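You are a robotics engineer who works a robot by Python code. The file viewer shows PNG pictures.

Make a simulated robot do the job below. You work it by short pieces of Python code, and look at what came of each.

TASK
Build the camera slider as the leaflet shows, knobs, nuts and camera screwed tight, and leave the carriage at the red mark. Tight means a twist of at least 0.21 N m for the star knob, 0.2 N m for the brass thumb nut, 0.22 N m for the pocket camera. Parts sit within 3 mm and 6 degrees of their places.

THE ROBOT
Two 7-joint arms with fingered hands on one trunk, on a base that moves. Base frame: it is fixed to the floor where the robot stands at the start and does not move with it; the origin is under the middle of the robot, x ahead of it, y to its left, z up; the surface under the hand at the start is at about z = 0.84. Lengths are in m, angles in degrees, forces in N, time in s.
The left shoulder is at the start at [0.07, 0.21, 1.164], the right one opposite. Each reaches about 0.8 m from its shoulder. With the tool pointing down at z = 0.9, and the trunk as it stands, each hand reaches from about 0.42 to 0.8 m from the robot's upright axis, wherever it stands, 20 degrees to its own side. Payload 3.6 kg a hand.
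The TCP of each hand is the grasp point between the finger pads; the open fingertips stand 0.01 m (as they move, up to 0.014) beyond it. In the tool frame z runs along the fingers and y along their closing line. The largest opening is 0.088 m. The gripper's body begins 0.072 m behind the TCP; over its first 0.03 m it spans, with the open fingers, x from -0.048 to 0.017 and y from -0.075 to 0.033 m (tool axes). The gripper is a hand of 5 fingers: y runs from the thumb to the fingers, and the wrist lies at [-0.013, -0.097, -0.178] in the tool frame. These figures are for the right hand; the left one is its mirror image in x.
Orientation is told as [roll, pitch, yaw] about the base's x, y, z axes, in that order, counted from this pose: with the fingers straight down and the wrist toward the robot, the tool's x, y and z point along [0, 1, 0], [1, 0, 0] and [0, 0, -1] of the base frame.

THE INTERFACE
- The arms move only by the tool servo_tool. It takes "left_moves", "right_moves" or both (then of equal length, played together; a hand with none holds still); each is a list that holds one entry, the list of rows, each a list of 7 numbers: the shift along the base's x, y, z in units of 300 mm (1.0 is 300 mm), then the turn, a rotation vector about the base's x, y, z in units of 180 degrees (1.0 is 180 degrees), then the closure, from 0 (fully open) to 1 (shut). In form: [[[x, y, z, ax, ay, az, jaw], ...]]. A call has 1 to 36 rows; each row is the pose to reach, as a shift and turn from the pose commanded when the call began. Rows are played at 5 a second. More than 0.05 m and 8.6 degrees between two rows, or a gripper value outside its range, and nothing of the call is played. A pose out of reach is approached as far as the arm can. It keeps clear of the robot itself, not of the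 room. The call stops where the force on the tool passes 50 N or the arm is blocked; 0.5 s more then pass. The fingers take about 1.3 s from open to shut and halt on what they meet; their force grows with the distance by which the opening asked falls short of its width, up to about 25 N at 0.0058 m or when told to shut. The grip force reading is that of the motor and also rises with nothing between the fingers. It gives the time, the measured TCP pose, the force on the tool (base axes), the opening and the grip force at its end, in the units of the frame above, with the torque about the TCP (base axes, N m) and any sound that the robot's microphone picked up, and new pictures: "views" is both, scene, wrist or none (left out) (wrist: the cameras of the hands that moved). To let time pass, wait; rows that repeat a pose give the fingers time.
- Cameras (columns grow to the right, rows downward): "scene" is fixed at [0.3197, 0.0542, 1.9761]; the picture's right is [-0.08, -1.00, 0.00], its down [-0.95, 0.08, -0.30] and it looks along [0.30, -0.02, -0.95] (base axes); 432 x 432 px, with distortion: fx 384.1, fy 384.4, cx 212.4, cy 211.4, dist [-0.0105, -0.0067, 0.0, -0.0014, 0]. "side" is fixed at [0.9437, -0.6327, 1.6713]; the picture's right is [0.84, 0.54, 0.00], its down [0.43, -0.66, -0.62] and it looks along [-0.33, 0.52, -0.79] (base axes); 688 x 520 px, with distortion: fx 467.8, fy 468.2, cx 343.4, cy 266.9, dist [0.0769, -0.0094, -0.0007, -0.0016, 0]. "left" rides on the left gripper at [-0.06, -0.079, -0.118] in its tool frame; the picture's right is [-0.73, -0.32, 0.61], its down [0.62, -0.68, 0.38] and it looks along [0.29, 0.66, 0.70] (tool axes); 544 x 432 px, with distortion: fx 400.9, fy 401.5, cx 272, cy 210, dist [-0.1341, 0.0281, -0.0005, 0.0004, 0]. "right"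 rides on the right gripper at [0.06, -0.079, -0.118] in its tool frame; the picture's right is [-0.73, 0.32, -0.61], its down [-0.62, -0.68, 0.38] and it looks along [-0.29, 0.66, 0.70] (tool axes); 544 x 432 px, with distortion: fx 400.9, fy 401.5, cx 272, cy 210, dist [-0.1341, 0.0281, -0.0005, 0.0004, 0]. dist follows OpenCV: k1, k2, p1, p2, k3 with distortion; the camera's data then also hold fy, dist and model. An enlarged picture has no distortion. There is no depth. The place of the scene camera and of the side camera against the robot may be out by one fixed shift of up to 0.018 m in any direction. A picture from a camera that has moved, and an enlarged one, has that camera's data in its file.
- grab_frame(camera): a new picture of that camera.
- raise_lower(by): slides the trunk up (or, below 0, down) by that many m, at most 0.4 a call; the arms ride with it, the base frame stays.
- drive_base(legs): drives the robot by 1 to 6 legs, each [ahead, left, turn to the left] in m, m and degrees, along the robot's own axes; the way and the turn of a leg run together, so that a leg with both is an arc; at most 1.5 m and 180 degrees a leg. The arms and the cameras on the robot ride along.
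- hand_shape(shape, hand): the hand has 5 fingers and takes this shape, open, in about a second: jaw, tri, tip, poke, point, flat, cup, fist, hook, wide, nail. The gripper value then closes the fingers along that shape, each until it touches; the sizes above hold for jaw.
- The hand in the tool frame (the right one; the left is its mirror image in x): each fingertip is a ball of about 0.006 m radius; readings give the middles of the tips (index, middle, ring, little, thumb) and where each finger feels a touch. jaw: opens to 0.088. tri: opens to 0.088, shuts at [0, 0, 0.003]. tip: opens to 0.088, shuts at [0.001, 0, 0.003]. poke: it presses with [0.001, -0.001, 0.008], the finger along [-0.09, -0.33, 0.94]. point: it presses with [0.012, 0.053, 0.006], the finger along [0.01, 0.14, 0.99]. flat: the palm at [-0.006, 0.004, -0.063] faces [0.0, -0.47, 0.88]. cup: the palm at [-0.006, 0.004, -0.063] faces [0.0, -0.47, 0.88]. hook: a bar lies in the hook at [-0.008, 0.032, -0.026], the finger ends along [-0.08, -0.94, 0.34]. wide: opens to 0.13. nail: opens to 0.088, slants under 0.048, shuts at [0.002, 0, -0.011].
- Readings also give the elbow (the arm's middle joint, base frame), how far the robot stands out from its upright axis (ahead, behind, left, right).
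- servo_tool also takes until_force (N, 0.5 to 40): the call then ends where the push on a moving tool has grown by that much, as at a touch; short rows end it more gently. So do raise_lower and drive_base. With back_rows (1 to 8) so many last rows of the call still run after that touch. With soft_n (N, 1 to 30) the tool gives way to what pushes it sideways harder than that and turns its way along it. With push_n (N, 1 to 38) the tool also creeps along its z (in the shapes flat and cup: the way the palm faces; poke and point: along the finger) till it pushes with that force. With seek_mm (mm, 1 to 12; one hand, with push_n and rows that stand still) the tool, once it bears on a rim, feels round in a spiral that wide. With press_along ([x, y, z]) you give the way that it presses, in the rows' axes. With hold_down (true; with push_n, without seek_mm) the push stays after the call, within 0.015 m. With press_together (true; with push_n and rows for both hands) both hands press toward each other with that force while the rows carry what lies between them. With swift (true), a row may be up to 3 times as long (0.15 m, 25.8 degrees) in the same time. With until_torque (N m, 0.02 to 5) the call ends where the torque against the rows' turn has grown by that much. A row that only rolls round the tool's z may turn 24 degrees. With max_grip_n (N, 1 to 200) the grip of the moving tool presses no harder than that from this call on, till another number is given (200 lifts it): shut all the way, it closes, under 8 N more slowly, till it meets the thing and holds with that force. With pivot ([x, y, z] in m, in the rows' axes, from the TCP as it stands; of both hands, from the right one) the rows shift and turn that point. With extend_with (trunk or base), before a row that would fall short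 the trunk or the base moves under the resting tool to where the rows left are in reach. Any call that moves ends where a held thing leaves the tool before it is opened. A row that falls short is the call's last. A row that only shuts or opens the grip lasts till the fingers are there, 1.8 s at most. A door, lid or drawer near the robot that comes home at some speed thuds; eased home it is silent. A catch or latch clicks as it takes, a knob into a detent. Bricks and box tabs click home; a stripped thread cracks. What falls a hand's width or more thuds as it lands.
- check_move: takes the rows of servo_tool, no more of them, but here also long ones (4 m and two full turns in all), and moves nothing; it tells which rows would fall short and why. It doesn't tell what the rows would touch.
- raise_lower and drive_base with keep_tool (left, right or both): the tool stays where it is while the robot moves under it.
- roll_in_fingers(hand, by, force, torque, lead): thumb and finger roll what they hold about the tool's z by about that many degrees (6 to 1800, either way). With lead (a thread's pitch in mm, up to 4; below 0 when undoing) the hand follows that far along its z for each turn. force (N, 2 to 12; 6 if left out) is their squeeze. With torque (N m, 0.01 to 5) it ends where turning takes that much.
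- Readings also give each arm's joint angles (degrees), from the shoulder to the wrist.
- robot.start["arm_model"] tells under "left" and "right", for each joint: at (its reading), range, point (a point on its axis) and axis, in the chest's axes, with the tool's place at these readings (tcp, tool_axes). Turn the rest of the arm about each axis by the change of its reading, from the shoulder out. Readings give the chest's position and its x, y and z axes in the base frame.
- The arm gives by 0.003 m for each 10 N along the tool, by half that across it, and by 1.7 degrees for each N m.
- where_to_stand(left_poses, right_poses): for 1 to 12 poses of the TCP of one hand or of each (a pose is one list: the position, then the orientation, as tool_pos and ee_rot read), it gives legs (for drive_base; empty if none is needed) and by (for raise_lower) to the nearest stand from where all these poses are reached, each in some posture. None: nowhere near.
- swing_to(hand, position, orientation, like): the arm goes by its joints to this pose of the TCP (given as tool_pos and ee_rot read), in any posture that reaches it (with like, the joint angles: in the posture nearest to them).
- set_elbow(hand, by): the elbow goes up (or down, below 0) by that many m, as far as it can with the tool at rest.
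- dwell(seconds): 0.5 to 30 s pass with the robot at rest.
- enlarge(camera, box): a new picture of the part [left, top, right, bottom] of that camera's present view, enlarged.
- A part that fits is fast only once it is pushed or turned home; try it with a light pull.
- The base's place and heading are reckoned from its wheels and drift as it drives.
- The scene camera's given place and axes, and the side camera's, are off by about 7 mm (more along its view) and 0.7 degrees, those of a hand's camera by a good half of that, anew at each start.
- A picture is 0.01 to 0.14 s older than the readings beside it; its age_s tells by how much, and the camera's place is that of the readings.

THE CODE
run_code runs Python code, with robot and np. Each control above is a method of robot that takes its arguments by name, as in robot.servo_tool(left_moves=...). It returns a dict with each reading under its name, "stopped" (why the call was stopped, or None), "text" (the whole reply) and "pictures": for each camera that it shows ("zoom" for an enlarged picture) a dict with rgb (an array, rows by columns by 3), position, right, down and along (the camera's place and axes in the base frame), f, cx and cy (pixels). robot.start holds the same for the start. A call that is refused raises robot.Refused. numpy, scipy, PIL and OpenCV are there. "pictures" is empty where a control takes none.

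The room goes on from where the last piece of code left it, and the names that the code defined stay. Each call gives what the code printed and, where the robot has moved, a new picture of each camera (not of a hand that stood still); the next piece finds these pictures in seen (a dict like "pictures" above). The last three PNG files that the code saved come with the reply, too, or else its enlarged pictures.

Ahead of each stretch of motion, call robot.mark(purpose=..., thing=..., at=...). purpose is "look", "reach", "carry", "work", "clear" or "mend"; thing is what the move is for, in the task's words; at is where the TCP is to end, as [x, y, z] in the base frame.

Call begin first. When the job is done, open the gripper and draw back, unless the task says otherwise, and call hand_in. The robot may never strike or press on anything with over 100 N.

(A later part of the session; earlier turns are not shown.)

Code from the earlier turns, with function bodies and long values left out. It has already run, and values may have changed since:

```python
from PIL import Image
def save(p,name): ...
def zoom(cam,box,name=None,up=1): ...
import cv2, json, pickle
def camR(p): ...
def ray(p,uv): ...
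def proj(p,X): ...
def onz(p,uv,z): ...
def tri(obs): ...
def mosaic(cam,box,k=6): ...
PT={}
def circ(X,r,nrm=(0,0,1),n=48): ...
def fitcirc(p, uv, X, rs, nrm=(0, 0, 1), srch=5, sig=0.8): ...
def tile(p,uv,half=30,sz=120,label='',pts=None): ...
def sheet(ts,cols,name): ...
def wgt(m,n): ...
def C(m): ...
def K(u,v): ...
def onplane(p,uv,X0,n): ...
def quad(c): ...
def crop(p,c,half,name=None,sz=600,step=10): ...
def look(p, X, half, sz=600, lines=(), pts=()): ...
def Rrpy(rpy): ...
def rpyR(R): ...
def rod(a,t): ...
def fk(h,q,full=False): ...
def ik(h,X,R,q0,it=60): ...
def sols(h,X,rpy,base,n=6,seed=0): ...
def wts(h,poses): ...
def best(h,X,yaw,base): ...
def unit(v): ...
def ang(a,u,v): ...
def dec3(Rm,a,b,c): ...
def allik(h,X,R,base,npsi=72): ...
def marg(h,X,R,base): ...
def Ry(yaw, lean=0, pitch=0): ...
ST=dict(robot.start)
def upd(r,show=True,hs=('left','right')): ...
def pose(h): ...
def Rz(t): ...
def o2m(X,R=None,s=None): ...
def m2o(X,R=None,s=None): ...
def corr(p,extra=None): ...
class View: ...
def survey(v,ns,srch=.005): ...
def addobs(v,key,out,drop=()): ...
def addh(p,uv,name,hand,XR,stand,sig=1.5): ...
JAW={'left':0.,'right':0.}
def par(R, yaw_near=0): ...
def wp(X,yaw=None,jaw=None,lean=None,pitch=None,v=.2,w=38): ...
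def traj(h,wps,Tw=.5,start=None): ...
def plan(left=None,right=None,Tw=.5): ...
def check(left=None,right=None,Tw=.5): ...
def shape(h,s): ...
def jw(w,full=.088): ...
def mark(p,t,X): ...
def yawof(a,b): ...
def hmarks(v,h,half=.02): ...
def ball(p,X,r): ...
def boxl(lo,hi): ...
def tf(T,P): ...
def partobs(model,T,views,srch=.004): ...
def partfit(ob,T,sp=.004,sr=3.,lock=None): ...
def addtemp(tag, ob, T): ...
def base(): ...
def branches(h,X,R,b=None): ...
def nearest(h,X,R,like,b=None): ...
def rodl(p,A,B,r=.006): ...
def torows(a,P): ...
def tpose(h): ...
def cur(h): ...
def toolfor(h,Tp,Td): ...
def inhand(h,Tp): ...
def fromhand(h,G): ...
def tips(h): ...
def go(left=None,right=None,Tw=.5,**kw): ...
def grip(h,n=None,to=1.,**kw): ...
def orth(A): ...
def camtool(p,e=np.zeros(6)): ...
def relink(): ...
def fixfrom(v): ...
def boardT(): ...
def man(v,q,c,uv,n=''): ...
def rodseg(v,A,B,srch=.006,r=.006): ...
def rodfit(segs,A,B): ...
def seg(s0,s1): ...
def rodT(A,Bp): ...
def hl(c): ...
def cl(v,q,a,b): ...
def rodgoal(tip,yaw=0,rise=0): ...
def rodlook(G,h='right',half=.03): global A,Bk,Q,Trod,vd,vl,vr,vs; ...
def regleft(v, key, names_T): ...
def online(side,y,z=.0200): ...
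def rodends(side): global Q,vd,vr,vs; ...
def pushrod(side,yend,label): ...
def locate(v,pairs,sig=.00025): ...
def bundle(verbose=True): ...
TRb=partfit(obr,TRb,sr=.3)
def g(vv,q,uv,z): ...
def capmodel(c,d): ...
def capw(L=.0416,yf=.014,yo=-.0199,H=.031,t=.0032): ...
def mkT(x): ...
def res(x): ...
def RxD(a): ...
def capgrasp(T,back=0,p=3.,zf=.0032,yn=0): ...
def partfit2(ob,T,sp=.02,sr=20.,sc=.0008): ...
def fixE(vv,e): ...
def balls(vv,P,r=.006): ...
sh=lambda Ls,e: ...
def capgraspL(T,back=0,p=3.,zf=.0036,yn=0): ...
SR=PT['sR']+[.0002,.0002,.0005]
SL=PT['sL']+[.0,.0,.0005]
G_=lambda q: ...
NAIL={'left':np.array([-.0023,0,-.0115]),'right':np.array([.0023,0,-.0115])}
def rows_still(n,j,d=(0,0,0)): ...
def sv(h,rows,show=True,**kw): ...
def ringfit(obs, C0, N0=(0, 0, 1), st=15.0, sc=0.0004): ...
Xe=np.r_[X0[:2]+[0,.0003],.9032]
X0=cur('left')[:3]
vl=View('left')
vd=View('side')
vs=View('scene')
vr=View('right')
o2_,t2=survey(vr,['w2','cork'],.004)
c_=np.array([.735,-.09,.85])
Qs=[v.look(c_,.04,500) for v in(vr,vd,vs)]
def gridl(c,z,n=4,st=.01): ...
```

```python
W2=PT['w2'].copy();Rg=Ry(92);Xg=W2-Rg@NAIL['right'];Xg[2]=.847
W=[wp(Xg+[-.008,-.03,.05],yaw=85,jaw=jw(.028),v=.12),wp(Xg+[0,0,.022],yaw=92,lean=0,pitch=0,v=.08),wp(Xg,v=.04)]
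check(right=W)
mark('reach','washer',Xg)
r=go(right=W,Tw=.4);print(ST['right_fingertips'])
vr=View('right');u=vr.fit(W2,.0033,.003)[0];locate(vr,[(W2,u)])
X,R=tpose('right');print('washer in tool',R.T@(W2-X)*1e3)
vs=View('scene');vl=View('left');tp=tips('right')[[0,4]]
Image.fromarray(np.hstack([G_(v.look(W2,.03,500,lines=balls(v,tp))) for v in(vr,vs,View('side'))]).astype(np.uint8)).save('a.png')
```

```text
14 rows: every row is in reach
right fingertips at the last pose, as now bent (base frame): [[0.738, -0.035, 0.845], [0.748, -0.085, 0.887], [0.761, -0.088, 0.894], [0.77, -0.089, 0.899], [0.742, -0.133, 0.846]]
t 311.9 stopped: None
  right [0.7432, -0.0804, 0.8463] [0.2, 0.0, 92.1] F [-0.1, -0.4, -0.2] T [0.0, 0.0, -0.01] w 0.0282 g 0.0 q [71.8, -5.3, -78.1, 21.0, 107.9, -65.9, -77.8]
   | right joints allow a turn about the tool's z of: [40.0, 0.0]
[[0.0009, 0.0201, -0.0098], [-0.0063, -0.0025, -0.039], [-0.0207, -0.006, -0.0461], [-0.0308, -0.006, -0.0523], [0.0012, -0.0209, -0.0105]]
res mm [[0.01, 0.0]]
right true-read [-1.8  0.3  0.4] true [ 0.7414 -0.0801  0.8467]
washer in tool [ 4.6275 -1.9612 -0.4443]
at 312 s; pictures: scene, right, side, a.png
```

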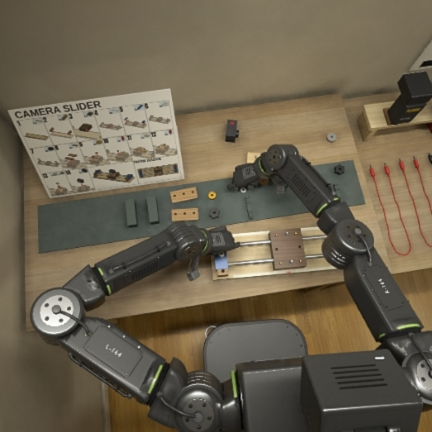

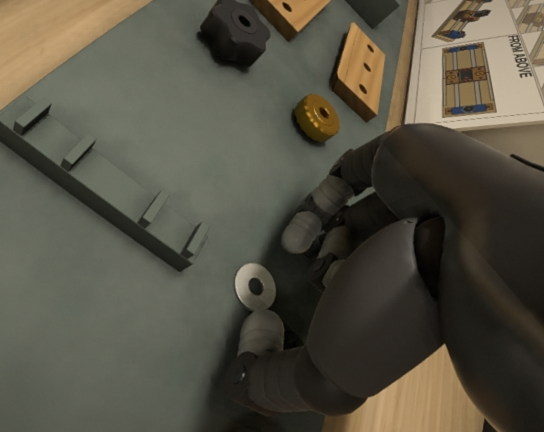

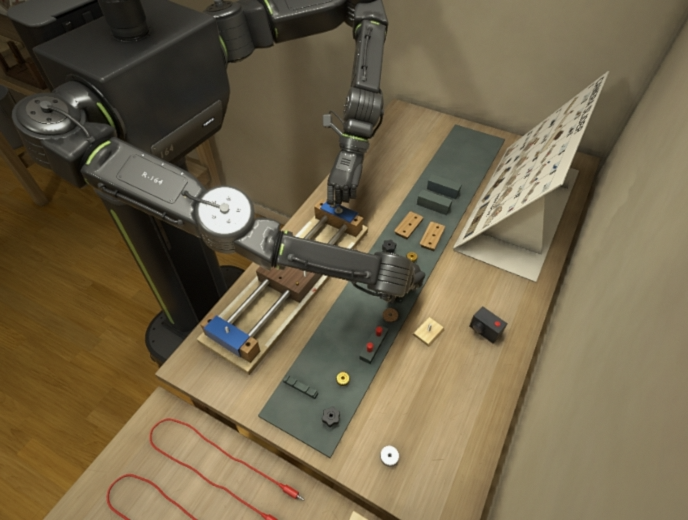

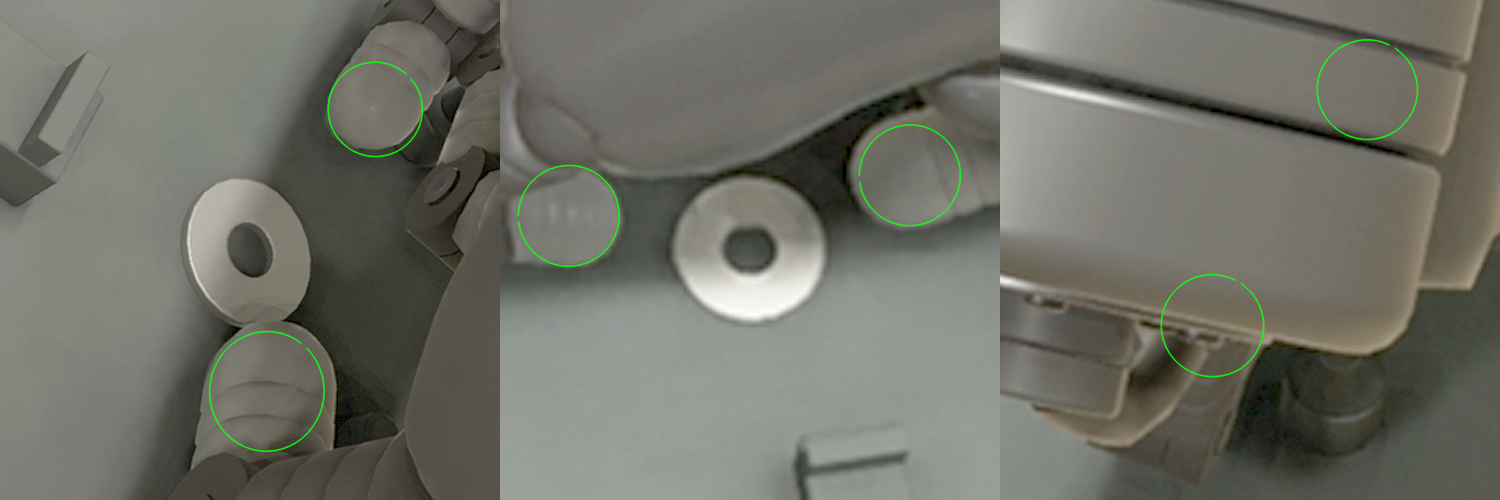

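```python
d=R[:,0]*.0029+R[:,1]*-.0014+[0,0,-.002]
r=go(right=[wp(X+d,v=.02)],Tw=.2,show=False)
vr=View('right');u=vr.fit(W2,.0033,.003)[0];locate(vr,[(W2,u)]);X,R=tpose('right');e=R.T@(W2-X);print('washer in tool',e*1e3)
d=R[:,0]*(e[0]-.0017)+R[:,1]*(e[1]+.0005)
if np.linalg.norm(d)<.0025:
    r=sv('right',rows_still(6,JAW['right'],d),push_n=3)
    print(r['right_ft_force'],r.get('right_touch'))
    if r['right_ft_force'][2]>1.5:
        r=sv('right',rows_still(5,1.),push_n=3,max_grip_n=5);print(ST['right_fingertips'])
vr=View('right');vs=View('scene')
Image.fromarray(np.hstack([G_(v.look(W2,.025,700)) for v in(vr,vs)]).astype(np.uint8)).save('a.png')
```

```text
res mm [[0.04, -0.02]]
right true-read [-0.7 -0.1 -0.6] true [ 0.7366 -0.0833  0.8446]
washer in tool [-0.2895  1.068  -2.5589]
at 314 s; pictures: scene, right, side, a.png
```

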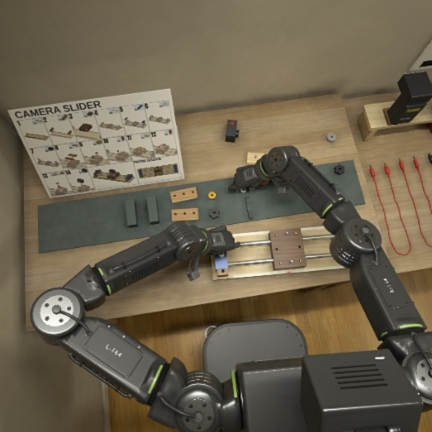

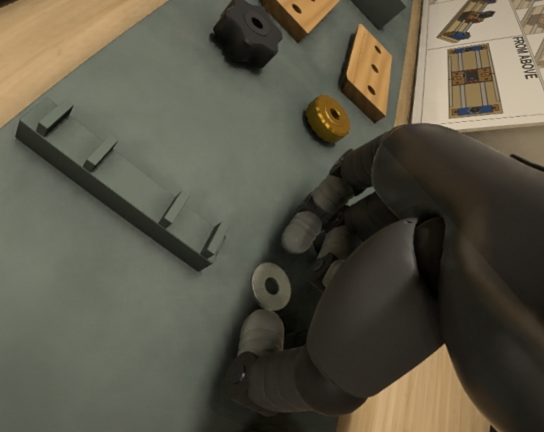

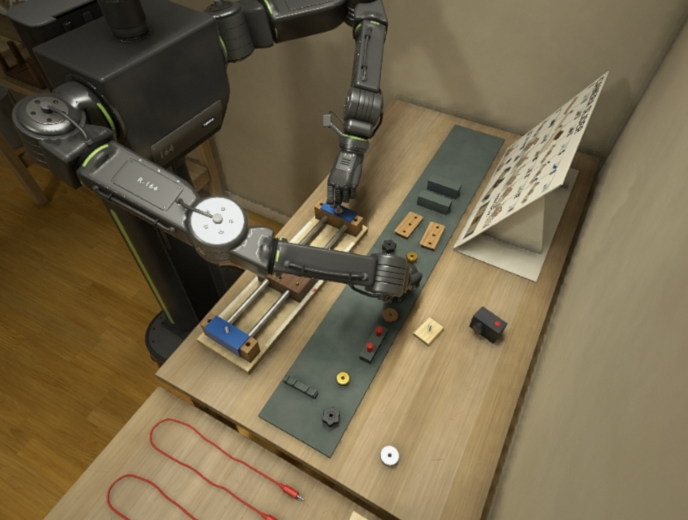

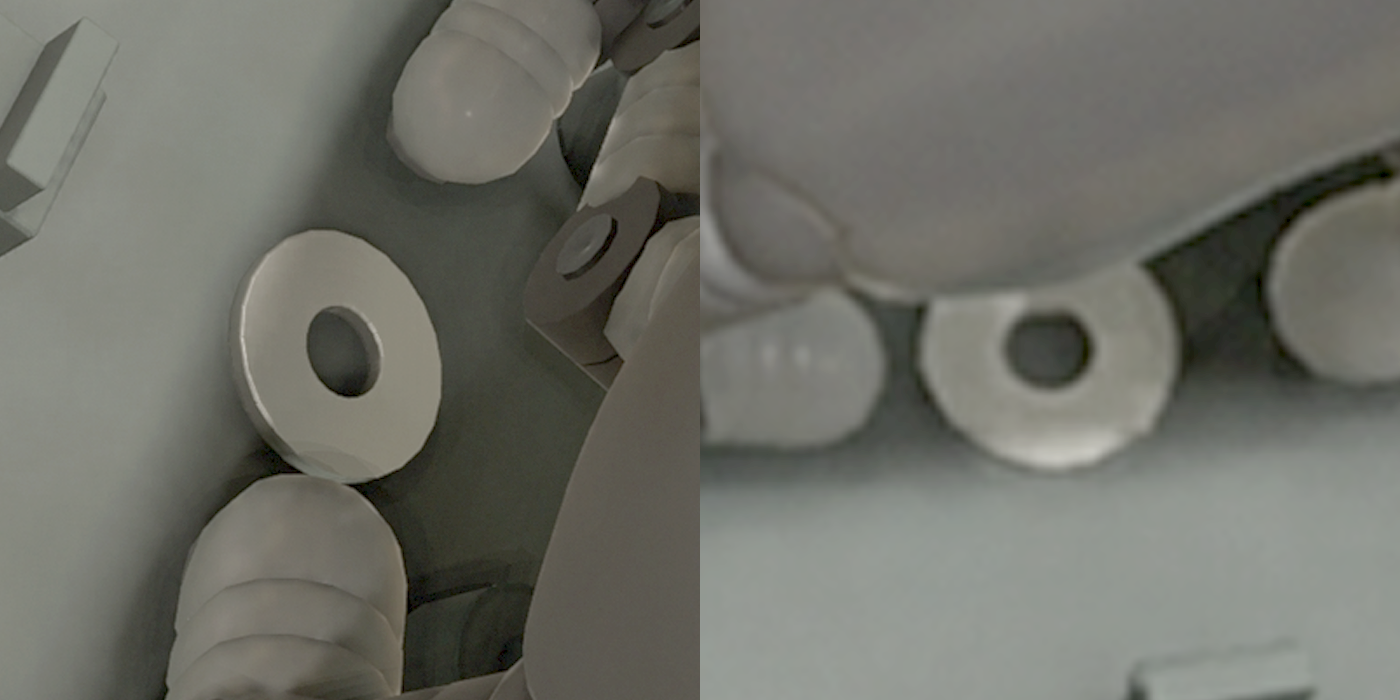

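```python
d=R[:,0]*-.0013+R[:,1]*.0012
r=sv('right',rows_still(6,JAW['right'],d),push_n=3)
vr=View('right');u=vr.fit(W2,.0033,.003)[0];locate(vr,[(W2,u)]);X,R=tpose('right');e=R.T@(W2-X);print('washer in tool',e*1e3)
if r['right_ft_force'][2]>1.5 and abs(e[0]-.0017)<.0017:
    r=sv('right',rows_still(5,1.),push_n=3,max_grip_n=5);print(ST['right_fingertips'])
vr=View('right');vs=View('scene')
Image.fromarray(np.hstack([G_(v.look(W2,.025,700)) for v in(vr,vs)]).astype(np.uint8)).save('a.png')
```

```text
t 314.9 stopped: None
  right [0.7388, -0.0842, 0.8415] [0.2, -0.1, 92.1] F [-0.3, -0.8, 3.8] T [0.01, -0.02, -0.02] w 0.0283 g 0.0 q [70.9, -4.1, -78.0, 23.0, 107.4, -65.1, -77.3]
   | left_mean force: [0.14, 0.19, 0.06]
   | right_mean force: [0.08, -0.02, 1.19]
   | right_touch: [[0.0051, 0.0173, -0.0046], -, -, -, [0.0001, -0.018, -0.0052]]
   | right joints allow a turn about the tool's z of: [140.0, 0.0]
res mm [[0.05, -0.02]]
right true-read [-0.2  2.2 -1.5] true [ 0.7386 -0.082   0.84  ]
washer in tool [ 1.7326 -0.2121 -7.166 ]
t 316.5 stopped: None
  right [0.739, -0.0843, 0.8413] [0.2, 0.0, 92.0] F [0.9, -0.4, 3.3] T [0.0, 0.03, -0.02] w 0.0138 g 4.5 q [70.9, -4.0, -78.0, 23.2, 107.3, -65.1, -77.1]
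   | left_mean force: [0.09, 0.41, 0.12]
   | right_mean force: [0.22, 0.76, 3.23]
   | right_touch: [[0.0031, 0.0071, -0.0056], -, -, -, [0.0026, -0.0102, -0.0055]]
   | right joints allow a turn about the tool's z of: [140.0, 0.0]
[[0.0028, 0.0109, -0.0106], [-0.007, -0.0033, -0.0428], [-0.0206, -0.0056, -0.0503], [-0.0299, -0.0058, -0.0552], [0.0025, -0.015, -0.0123]]
at 317 s; pictures: scene, right, side, a.png
```

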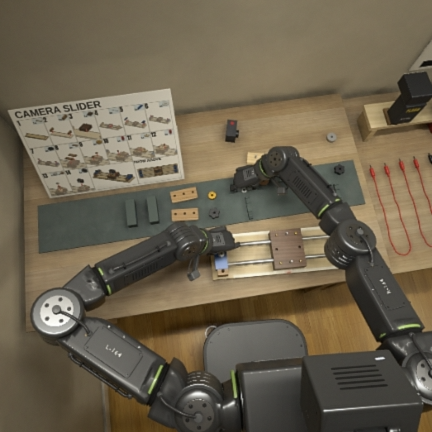

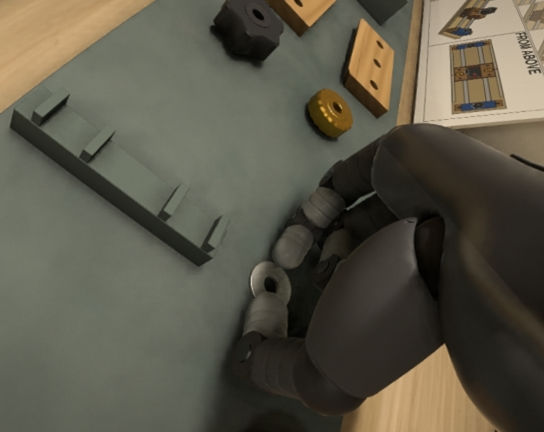

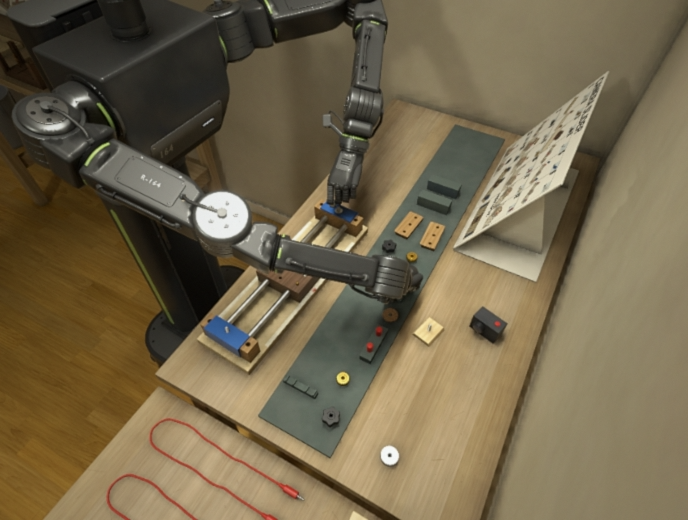

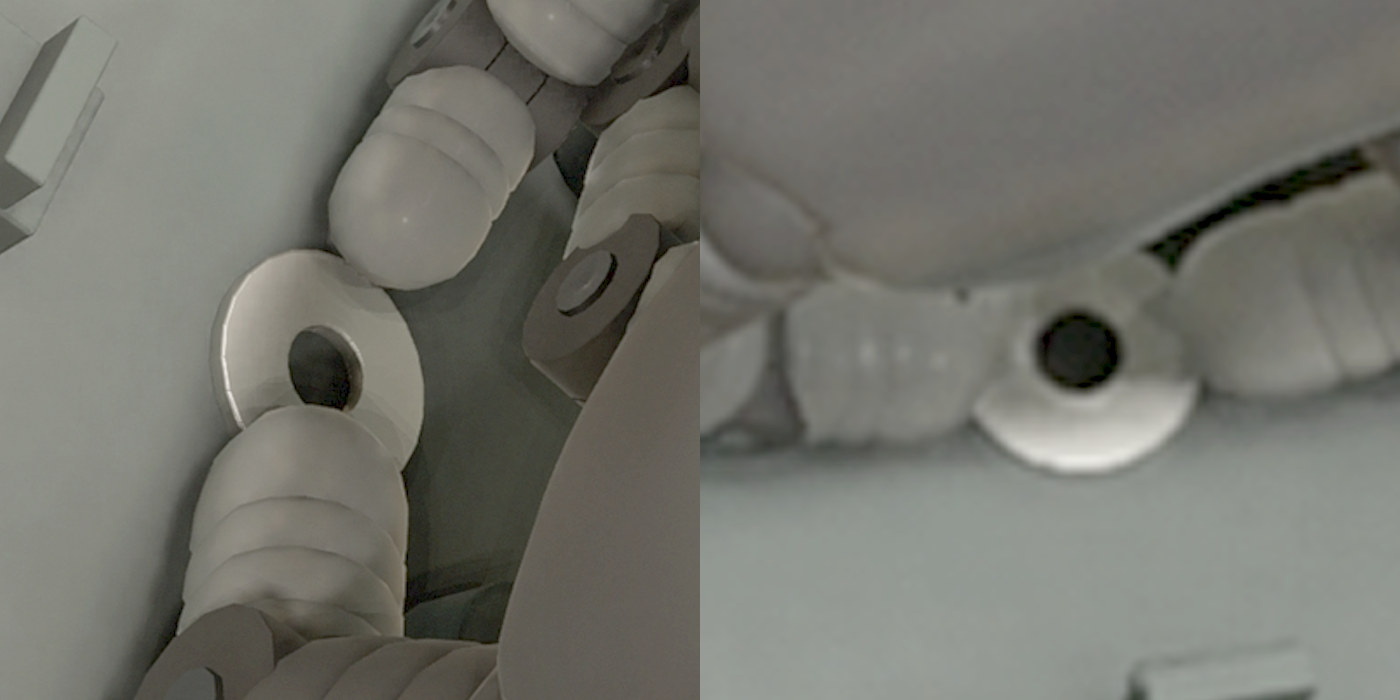

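```python
vd=View('side');vs=View('scene');vl=View('left');vr=View('right')
def star(C_,phi,r0=.0152,a=.0017,n=72):
    t=np.linspace(0,2*np.pi,n+1);rr=r0+a*np.cos(6*(t-np.radians(phi)));return np.array(C_)+np.c_[rr*np.cos(t),rr*np.sin(t),0*t]
def topview(v,C_,half=.025,sz=350,q=None):
    # rectified picture of the horizontal plane through C_ (up = +x, left = +y)
    q=q or v.look(C_,half*1.5,500);g=np.linspace(half,-half,sz);P_=np.stack([np.repeat(g,sz)+C_[0],np.tile(g,sz)+C_[1],np.full(sz*sz,C_[2])],1)
    uv=proj(q,P_).reshape(sz,sz,2).astype(np.float32);im=cv2.remap(np.ascontiguousarray(q['clean']).astype(np.uint8),uv[...,0],uv[...,1],cv2.INTER_CUBIC)
    im=(255*(im/255.)**.6).astype(np.uint8);cv2.drawMarker(im,(sz//2,sz//2),(0,255,0),cv2.MARKER_CROSS,12,1);return im
ims=[topview(vs,PT['knobL']),topview(vr,PT['knobL']),topview(vs,PT['knobR']),topview(vd,PT['knobR']),topview(vr,PT['nutL']),topview(vd,PT['nutR']),G_(vr.look(PT['knobL']-[0,0,.008],.025,350)).astype(np.uint8),G_(vr.look(PT['nutL']-[0,0,.006],.02,350)).astype(np.uint8)]
sheet(ims,4,'a.png')
```

```text
at 317 s; pictures: a.png
```

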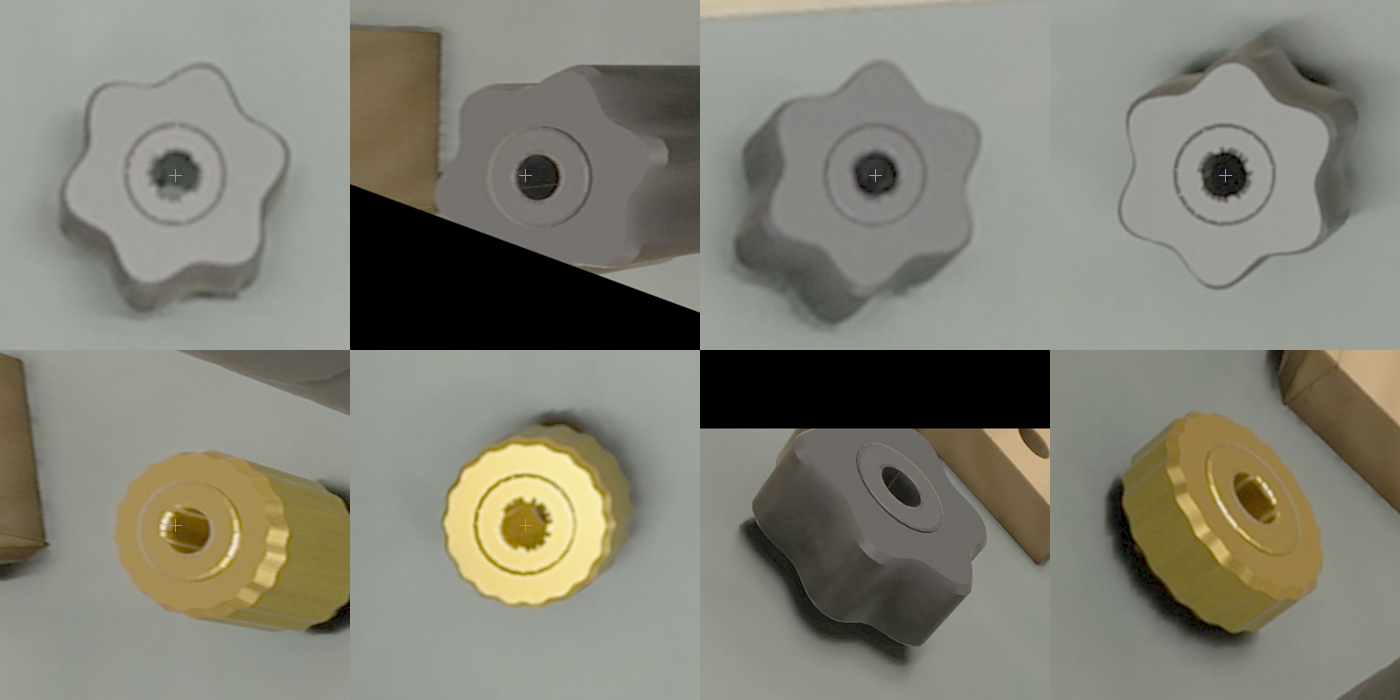

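```python
mark('reach','star knob',PT['knobL']+[0,0,.025])
shape('left','tip')
X0=cur('right')[:3]
Gw=np.array([.0026,-.002,-.005]);Rg=Ry(85);Xq=SR+[0,0,.010]-Rg@Gw
WR=[wp(X0+[0,0,.032],v=.04),wp([.68,-.2,.935],v=.15),wp(Xq+[.025,.015,.02],yaw=85,lean=0,pitch=0,v=.15),wp(Xq,v=.05)]
XK=PT['knobL']+[0,0,.022];X1=cur('left')[:3]
WL=[wp(X1+[0,0,.001],v=.001),wp(XK+[-.03,0,.04],yaw=-55,jaw=jw(.042),v=.08),wp(XK,yaw=-48,lean=0,pitch=0,v=.06)]
check(left=WL,right=WR)
mark('carry','washer',Xq)
r=go(left=WL,right=WR,Tw=.4)
vl=View('left');vd=View('side');vs=View('scene');vr=View('right')
X,R=tpose('right');Wn=X+R@Gw
Qs=[vr.look(Wn-[0,0,.008],.018,500),vs.look(Wn,.018,500),vd.look(Wn-[0,0,.005],.018,500)]
Image.fromarray(np.hstack([G_(q) for q in Qs]).astype(np.uint8)).save('a.png')
```

```text
left tip 0.077 [[0.0006, 0.0492, 0.0018], [0.0065, -0.0035, -0.0404], [0.0207, -0.0056, -0.0471], [0.0313, -0.0072, -0.0515], [-0.0011, -0.0493, 0.002]]
22 rows: every row is in reach
left fingertips at the last pose, as now bent (base frame): [[0.699, -0.023, 0.885], [0.67, 0.021, 0.926], [0.678, 0.032, 0.933], [0.685, 0.04, 0.938], [0.632, 0.05, 0.884]]
right fingertips at the last pose, as now bent (base frame): [[0.532, -0.358, 0.932], [0.54, -0.372, 0.969], [0.554, -0.375, 0.974], [0.564, -0.377, 0.979], [0.53, -0.384, 0.933]]
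t 322.4 stopped: None
  left [0.6662, 0.0136, 0.887] [-0.1, -0.2, -48.1] F [-1.7, 0.0, -0.3] T [-0.02, -0.01, 0.02] w 0.0412 g 0.1 q [96.7, 45.8, -121.6, 101.0, 81.3, -26.0, 12.3]
  right [0.5336, -0.3707, 0.9217] [-0.4, -0.2, 85.1] F [-0.8, 0.2, -0.2] T [0.0, -0.01, 0.0] w 0.0115 g 2.4 q [63.1, 76.4, -75.8, 115.2, 110.1, -58.0, -57.7]
   | right_touch: [[0.0008, 0.0068, -0.0053], -, -, -, [0.002, -0.0105, -0.0046]]
   | left joints allow a turn about the tool's z of: [0.0, 0.0]
   | right joints allow a turn about the tool's z of: [100.0, -110.0]
at 322 s; pictures: scene, right, left, side, a.png
```

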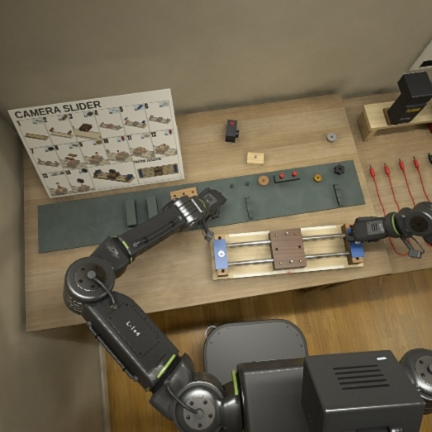

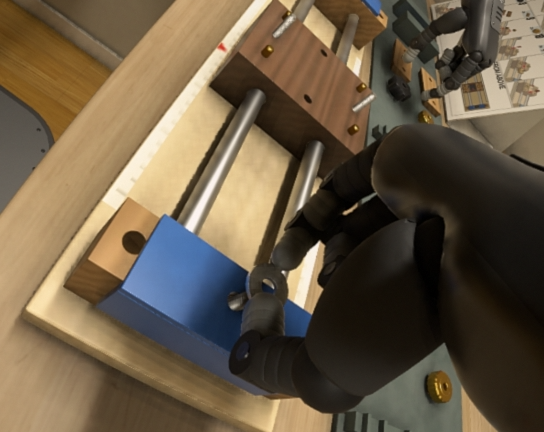

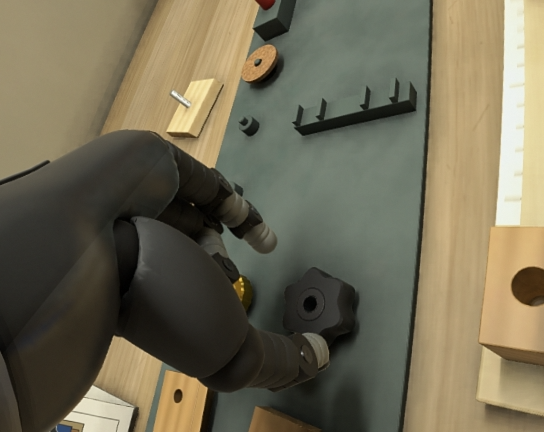

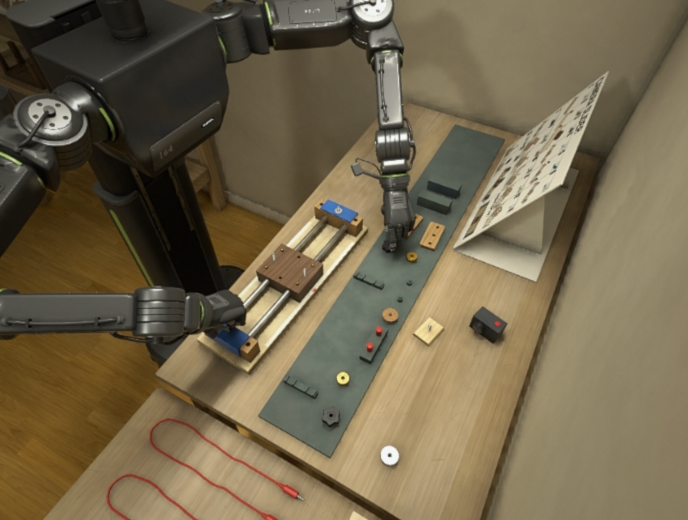

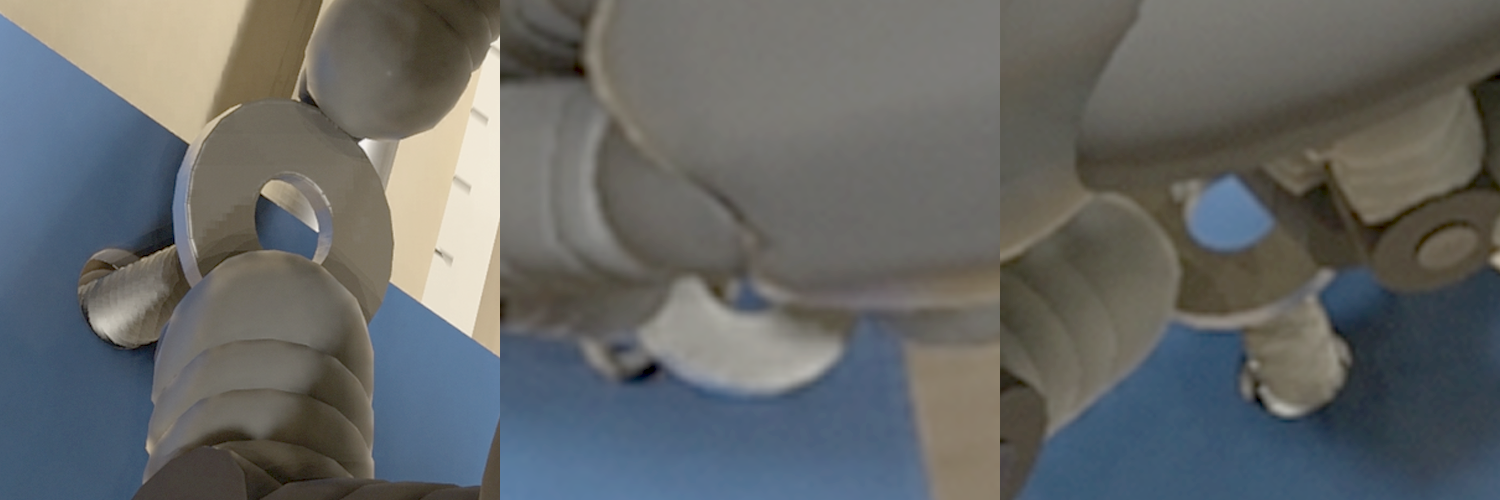

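```python
Cw,Nw,e=ringfit([(vr,Qs[0],.009,0,[(250,105),(215,125),(195,170),(188,215),(200,275),(365,150),(385,195),(393,245),(380,305)]),(vr,Qs[0],.0033,0,[(262,187),(290,172),(320,190),(332,225),(255,222)]),
 (vs,Qs[1],.009,0,[(345,345),(250,393),(310,378),(165,362)]),(vs,Qs[1],.0033,0,[(228,305),(260,307)]),(vd,Qs[2],.009,0,[(230,317),(300,292),(320,268),(180,310)]),(vd,Qs[2],.0033,0,[(225,251),(186,215),(272,225)])],Wn)
print('washer-stud',Cw-SR); fixE(vr,e);X,R=tpose('right');print('in tool',R.T@(Cw-X)*1e3)
print('stud base seen hand',onz(vr.c(),vr.tov(Qs[0],(124,300)),.9047)+e-SR,'side',onz(vd.c(),vd.tov(Qs[2],(293,375)),.9047)-SR)
```

```text
ring [ 0.53   -0.3718  0.9264] tilt deg [ 1.9 -0. ] rms 0.2 cam [-0.1  0.7  0.5]
washer-stud [-0.0015  0.0005  0.0083]
right true [ 0.5322 -0.3702  0.9211]
in tool [ 1.9954 -1.7681 -5.266 ]
stud base seen hand [-0.0014 -0.0003 -0.0129] side [-0.0007 -0.0002 -0.0134]
at 322 s; pictures: none, as the robot has not moved
```

```python
X0=cur('right')[:3];dd=np.array([.0012,-.0006,0]);Xe=np.r_[(X0+dd)[:2],.9032]
mark('carry','washer',Xe)
r=go(right=[wp(X0+dd+[0,0,-.003],v=.008),wp(Xe,v=.015)],Tw=.3,until_force=3.5)
vr=View('right');vd=View('side');vs=View('scene')
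Qs=[v.look(SR-[0,0,.008],.022,500) for v in(vr,vd,vs)]
Image.fromarray(np.hstack([G_(q) for q in Qs]).astype(np.uint8)).save('a.png')
```

```text
t 324.5 stopped: stopped in row 8 (right hand): the force on the tool changed by as much as was asked; the commanded pose now lies on the row's line, as far along as the tool got
  right [0.5347, -0.372, 0.9118] [-0.3, -0.3, 84.9] F [0.2, 0.1, 0.4] T [0.01, 0.0, 0.01] w 0.012 g 2.5 q [61.8, 76.0, -76.1, 114.5, 109.5, -56.9, -58.4]
   | right_touch: [[0.0015, 0.0068, -0.0064], -, -, -, [0.0034, -0.0098, -0.0047]]
   | right joints allow a turn about the tool's z of: [100.0, -140.0]
   | stopped in row 8 (right hand): the force on the tool changed by as much as was asked; the commanded pose now lies on the row's line, as far along as the tool got
at 324 s; pictures: scene, right, side, a.png
```

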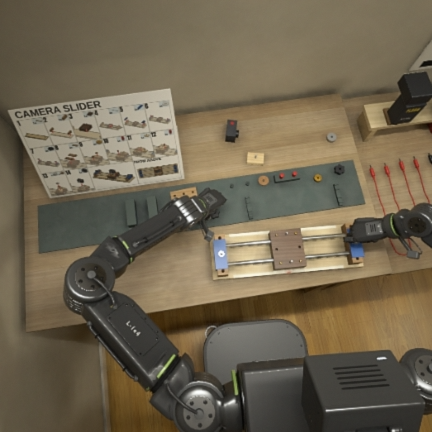

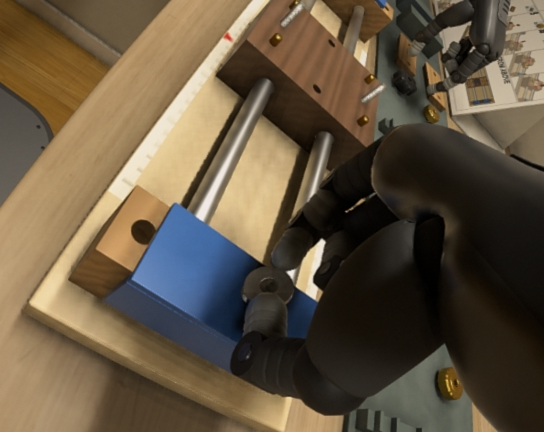

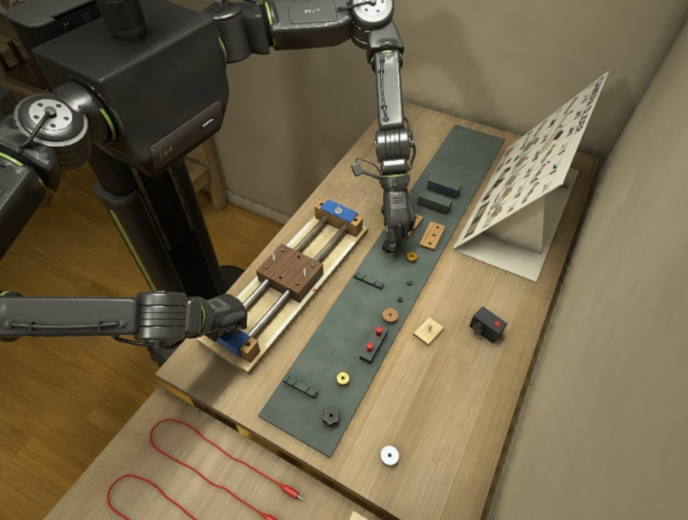

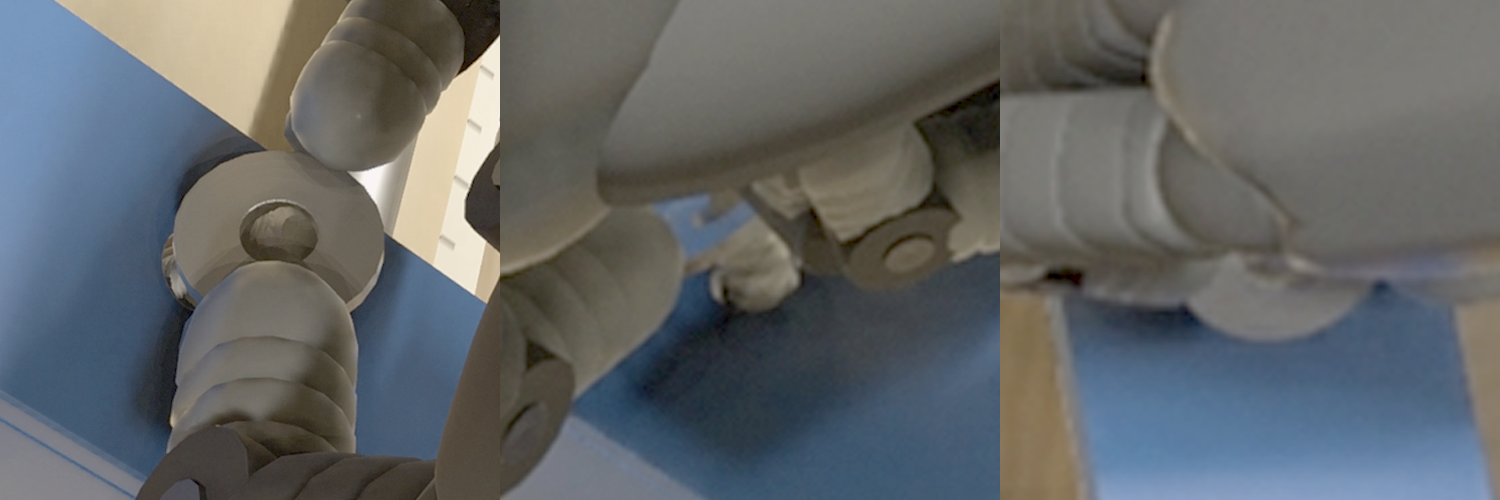

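```python
q0=vr.look(SR-[0,0,.002],.014,700);q1=vd.look(SR-[0,0,.002],.014,700)
Image.fromarray(np.hstack([(255*(q['rgb']/255.)**.55) for q in(q0,q1)]).astype(np.uint8)).save('a.png')
uvn=vr.fit(tf(TRb,[-.047,0,0]),.0045,.004)[0];locate(vr,[(tf(TRb,[-.047,0,0]),uvn)])
X,R=tpose('right')
Cw,Nw,e=ringfit([(vr,Qs[0],.009,0,[(268,151),(215,170),(180,212),(175,255),(188,290),(350,172),(378,215),(384,255),(370,295)]),(vr,Qs[0],.0033,0,[(280,199),(250,210),(241,237),(252,258),(310,212),(319,240)]),
 (vs,Qs[2],.009,0,[(192,305),(230,333),(280,342),(330,325),(368,292)])],X+R@Gw,N0=unit(np.array([-.4,0,1])),st=30)
print(Nw,'washer-stud',Cw-SR,'in tool',R.T@(Cw-X)*1e3)
```

```text
res mm [[0.05, -0.06]]
right true-read [-1.7  1.8 -0.9] true [ 0.533  -0.3702  0.9109]
ring [ 0.5299 -0.3723  0.9172] tilt deg [ -3.7 -16.8] rms 0.19 cam [-0.1  0.  -0. ]
[-0.6241  0.0563  0.7793] washer-stud [-0.0015 -0.0001 -0.0009] in tool [ 2.8524 -2.3556 -6.2873]
at 324 s; pictures: a.png
```

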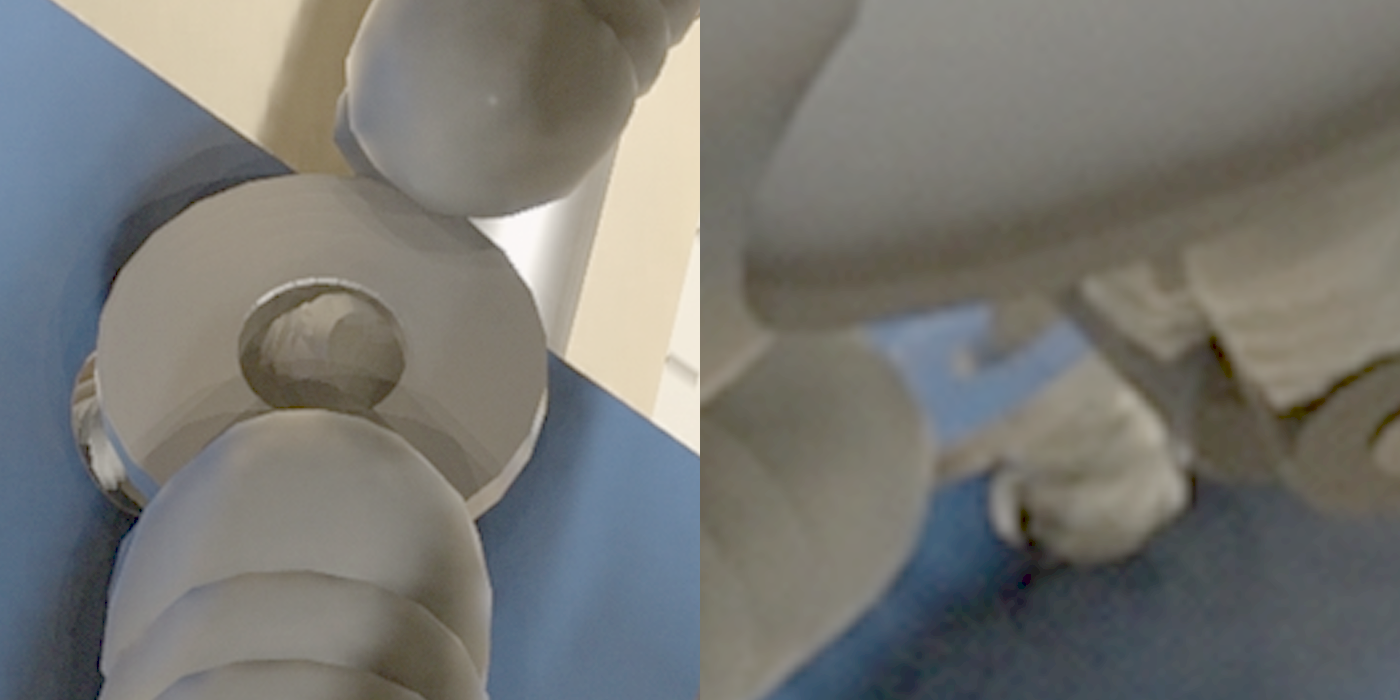

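```python
X0=cur('right')[:3]
mark('mend','washer',X0+[.002,0,.0004])
r=go(right=[wp(X0+[.002,0,.0004],v=.004)],Tw=.2)
vr=View('right');vd=View('side');vs=View('scene')
Qs=[v.look(SR-[0,0,.002],.016,500) for v in(vr,vd,vs)]
Image.fromarray(np.hstack([(255*(q['rgb']/255.)**.6) for q in Qs]).astype(np.uint8)).save('a.png')
```

```text
t 326.1 stopped: None
  right [0.5355, -0.3707, 0.9104] [-0.3, -0.3, 84.9] F [-0.7, -1.0, 0.0] T [-0.01, -0.03, 0.01] w 0.0111 g 4.0 q [61.9, 75.2, -76.0, 113.9, 109.3, -57.1, -58.2]
   | right_touch: [[0.0011, 0.0066, -0.0061], -, -, -, [0.0027, -0.0112, -0.0055]]
   | right joints allow a turn about the tool's z of: [100.0, -140.0]
at 326 s; pictures: scene, right, side, a.png
```

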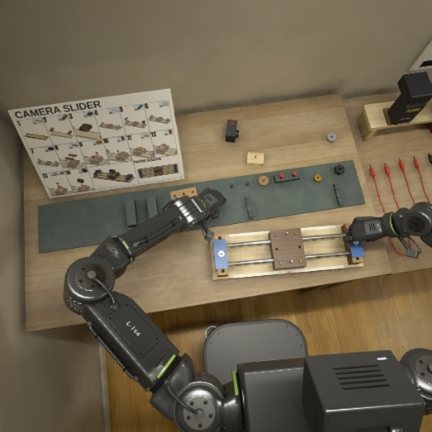

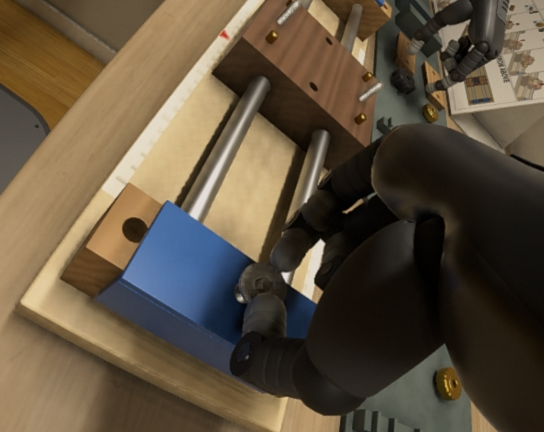

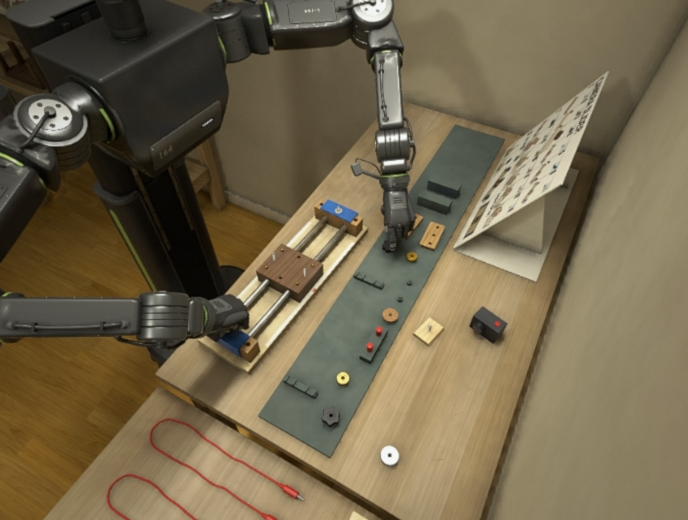

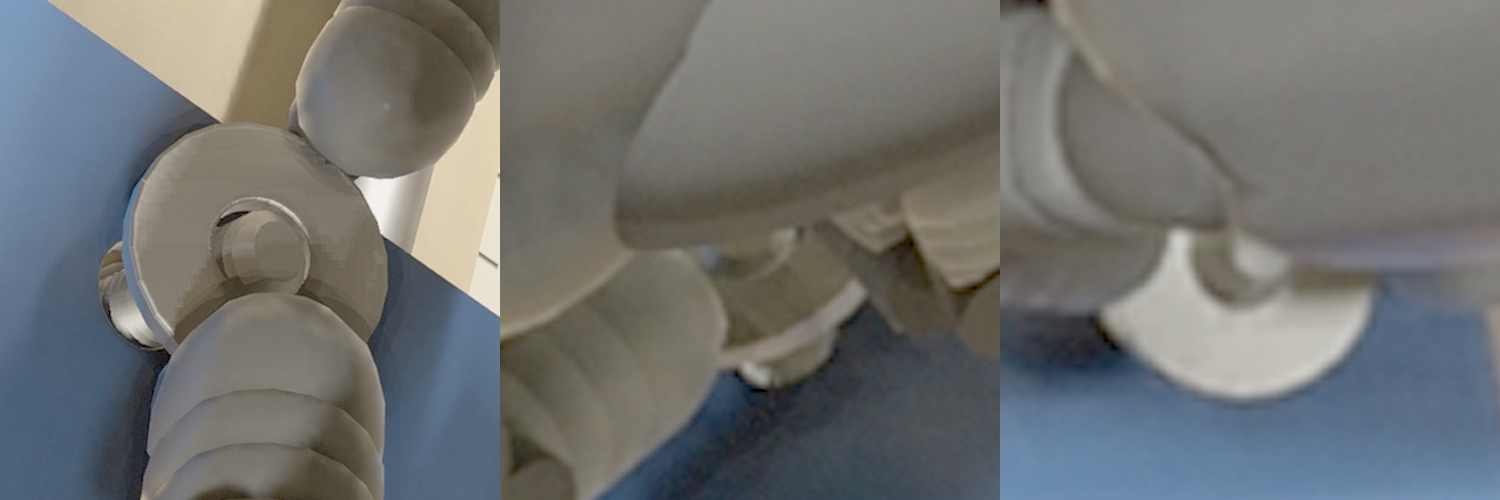

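```python
X0=cur('right')[:3];Xe=np.r_[X0[:2]+[.0002,-.0004],.9032]
mark('carry','washer',Xe)
r=go(right=[wp(Xe,v=.008)],Tw=.3,until_force=3)
vr=View('right');vd=View('side');vs=View('scene')
Qs=[v.look(SR-[0,0,.006],.018,500) for v in(vr,vd,vs)]
Image.fromarray(np.hstack([(255*(q['rgb']/255.)**.6) for q in Qs]).astype(np.uint8)).save('a.png')
```

```text
t 327.8 stopped: None
  right [0.5364, -0.3696, 0.9036] [-0.2, -0.3, 84.9] F [-0.2, -2.1, 2.2] T [-0.01, -0.01, 0.05] w 0.011 g 5.4 q [61.0, 74.8, -76.3, 113.3, 108.9, -56.3, -58.8]
   | right_touch: [[0.0015, 0.0056, -0.0061], -, -, -, [0.0039, -0.0103, -0.0047]]
   | right joints allow a turn about the tool's z of: [100.0, -140.0]
at 328 s; pictures: scene, right, side, a.png
```

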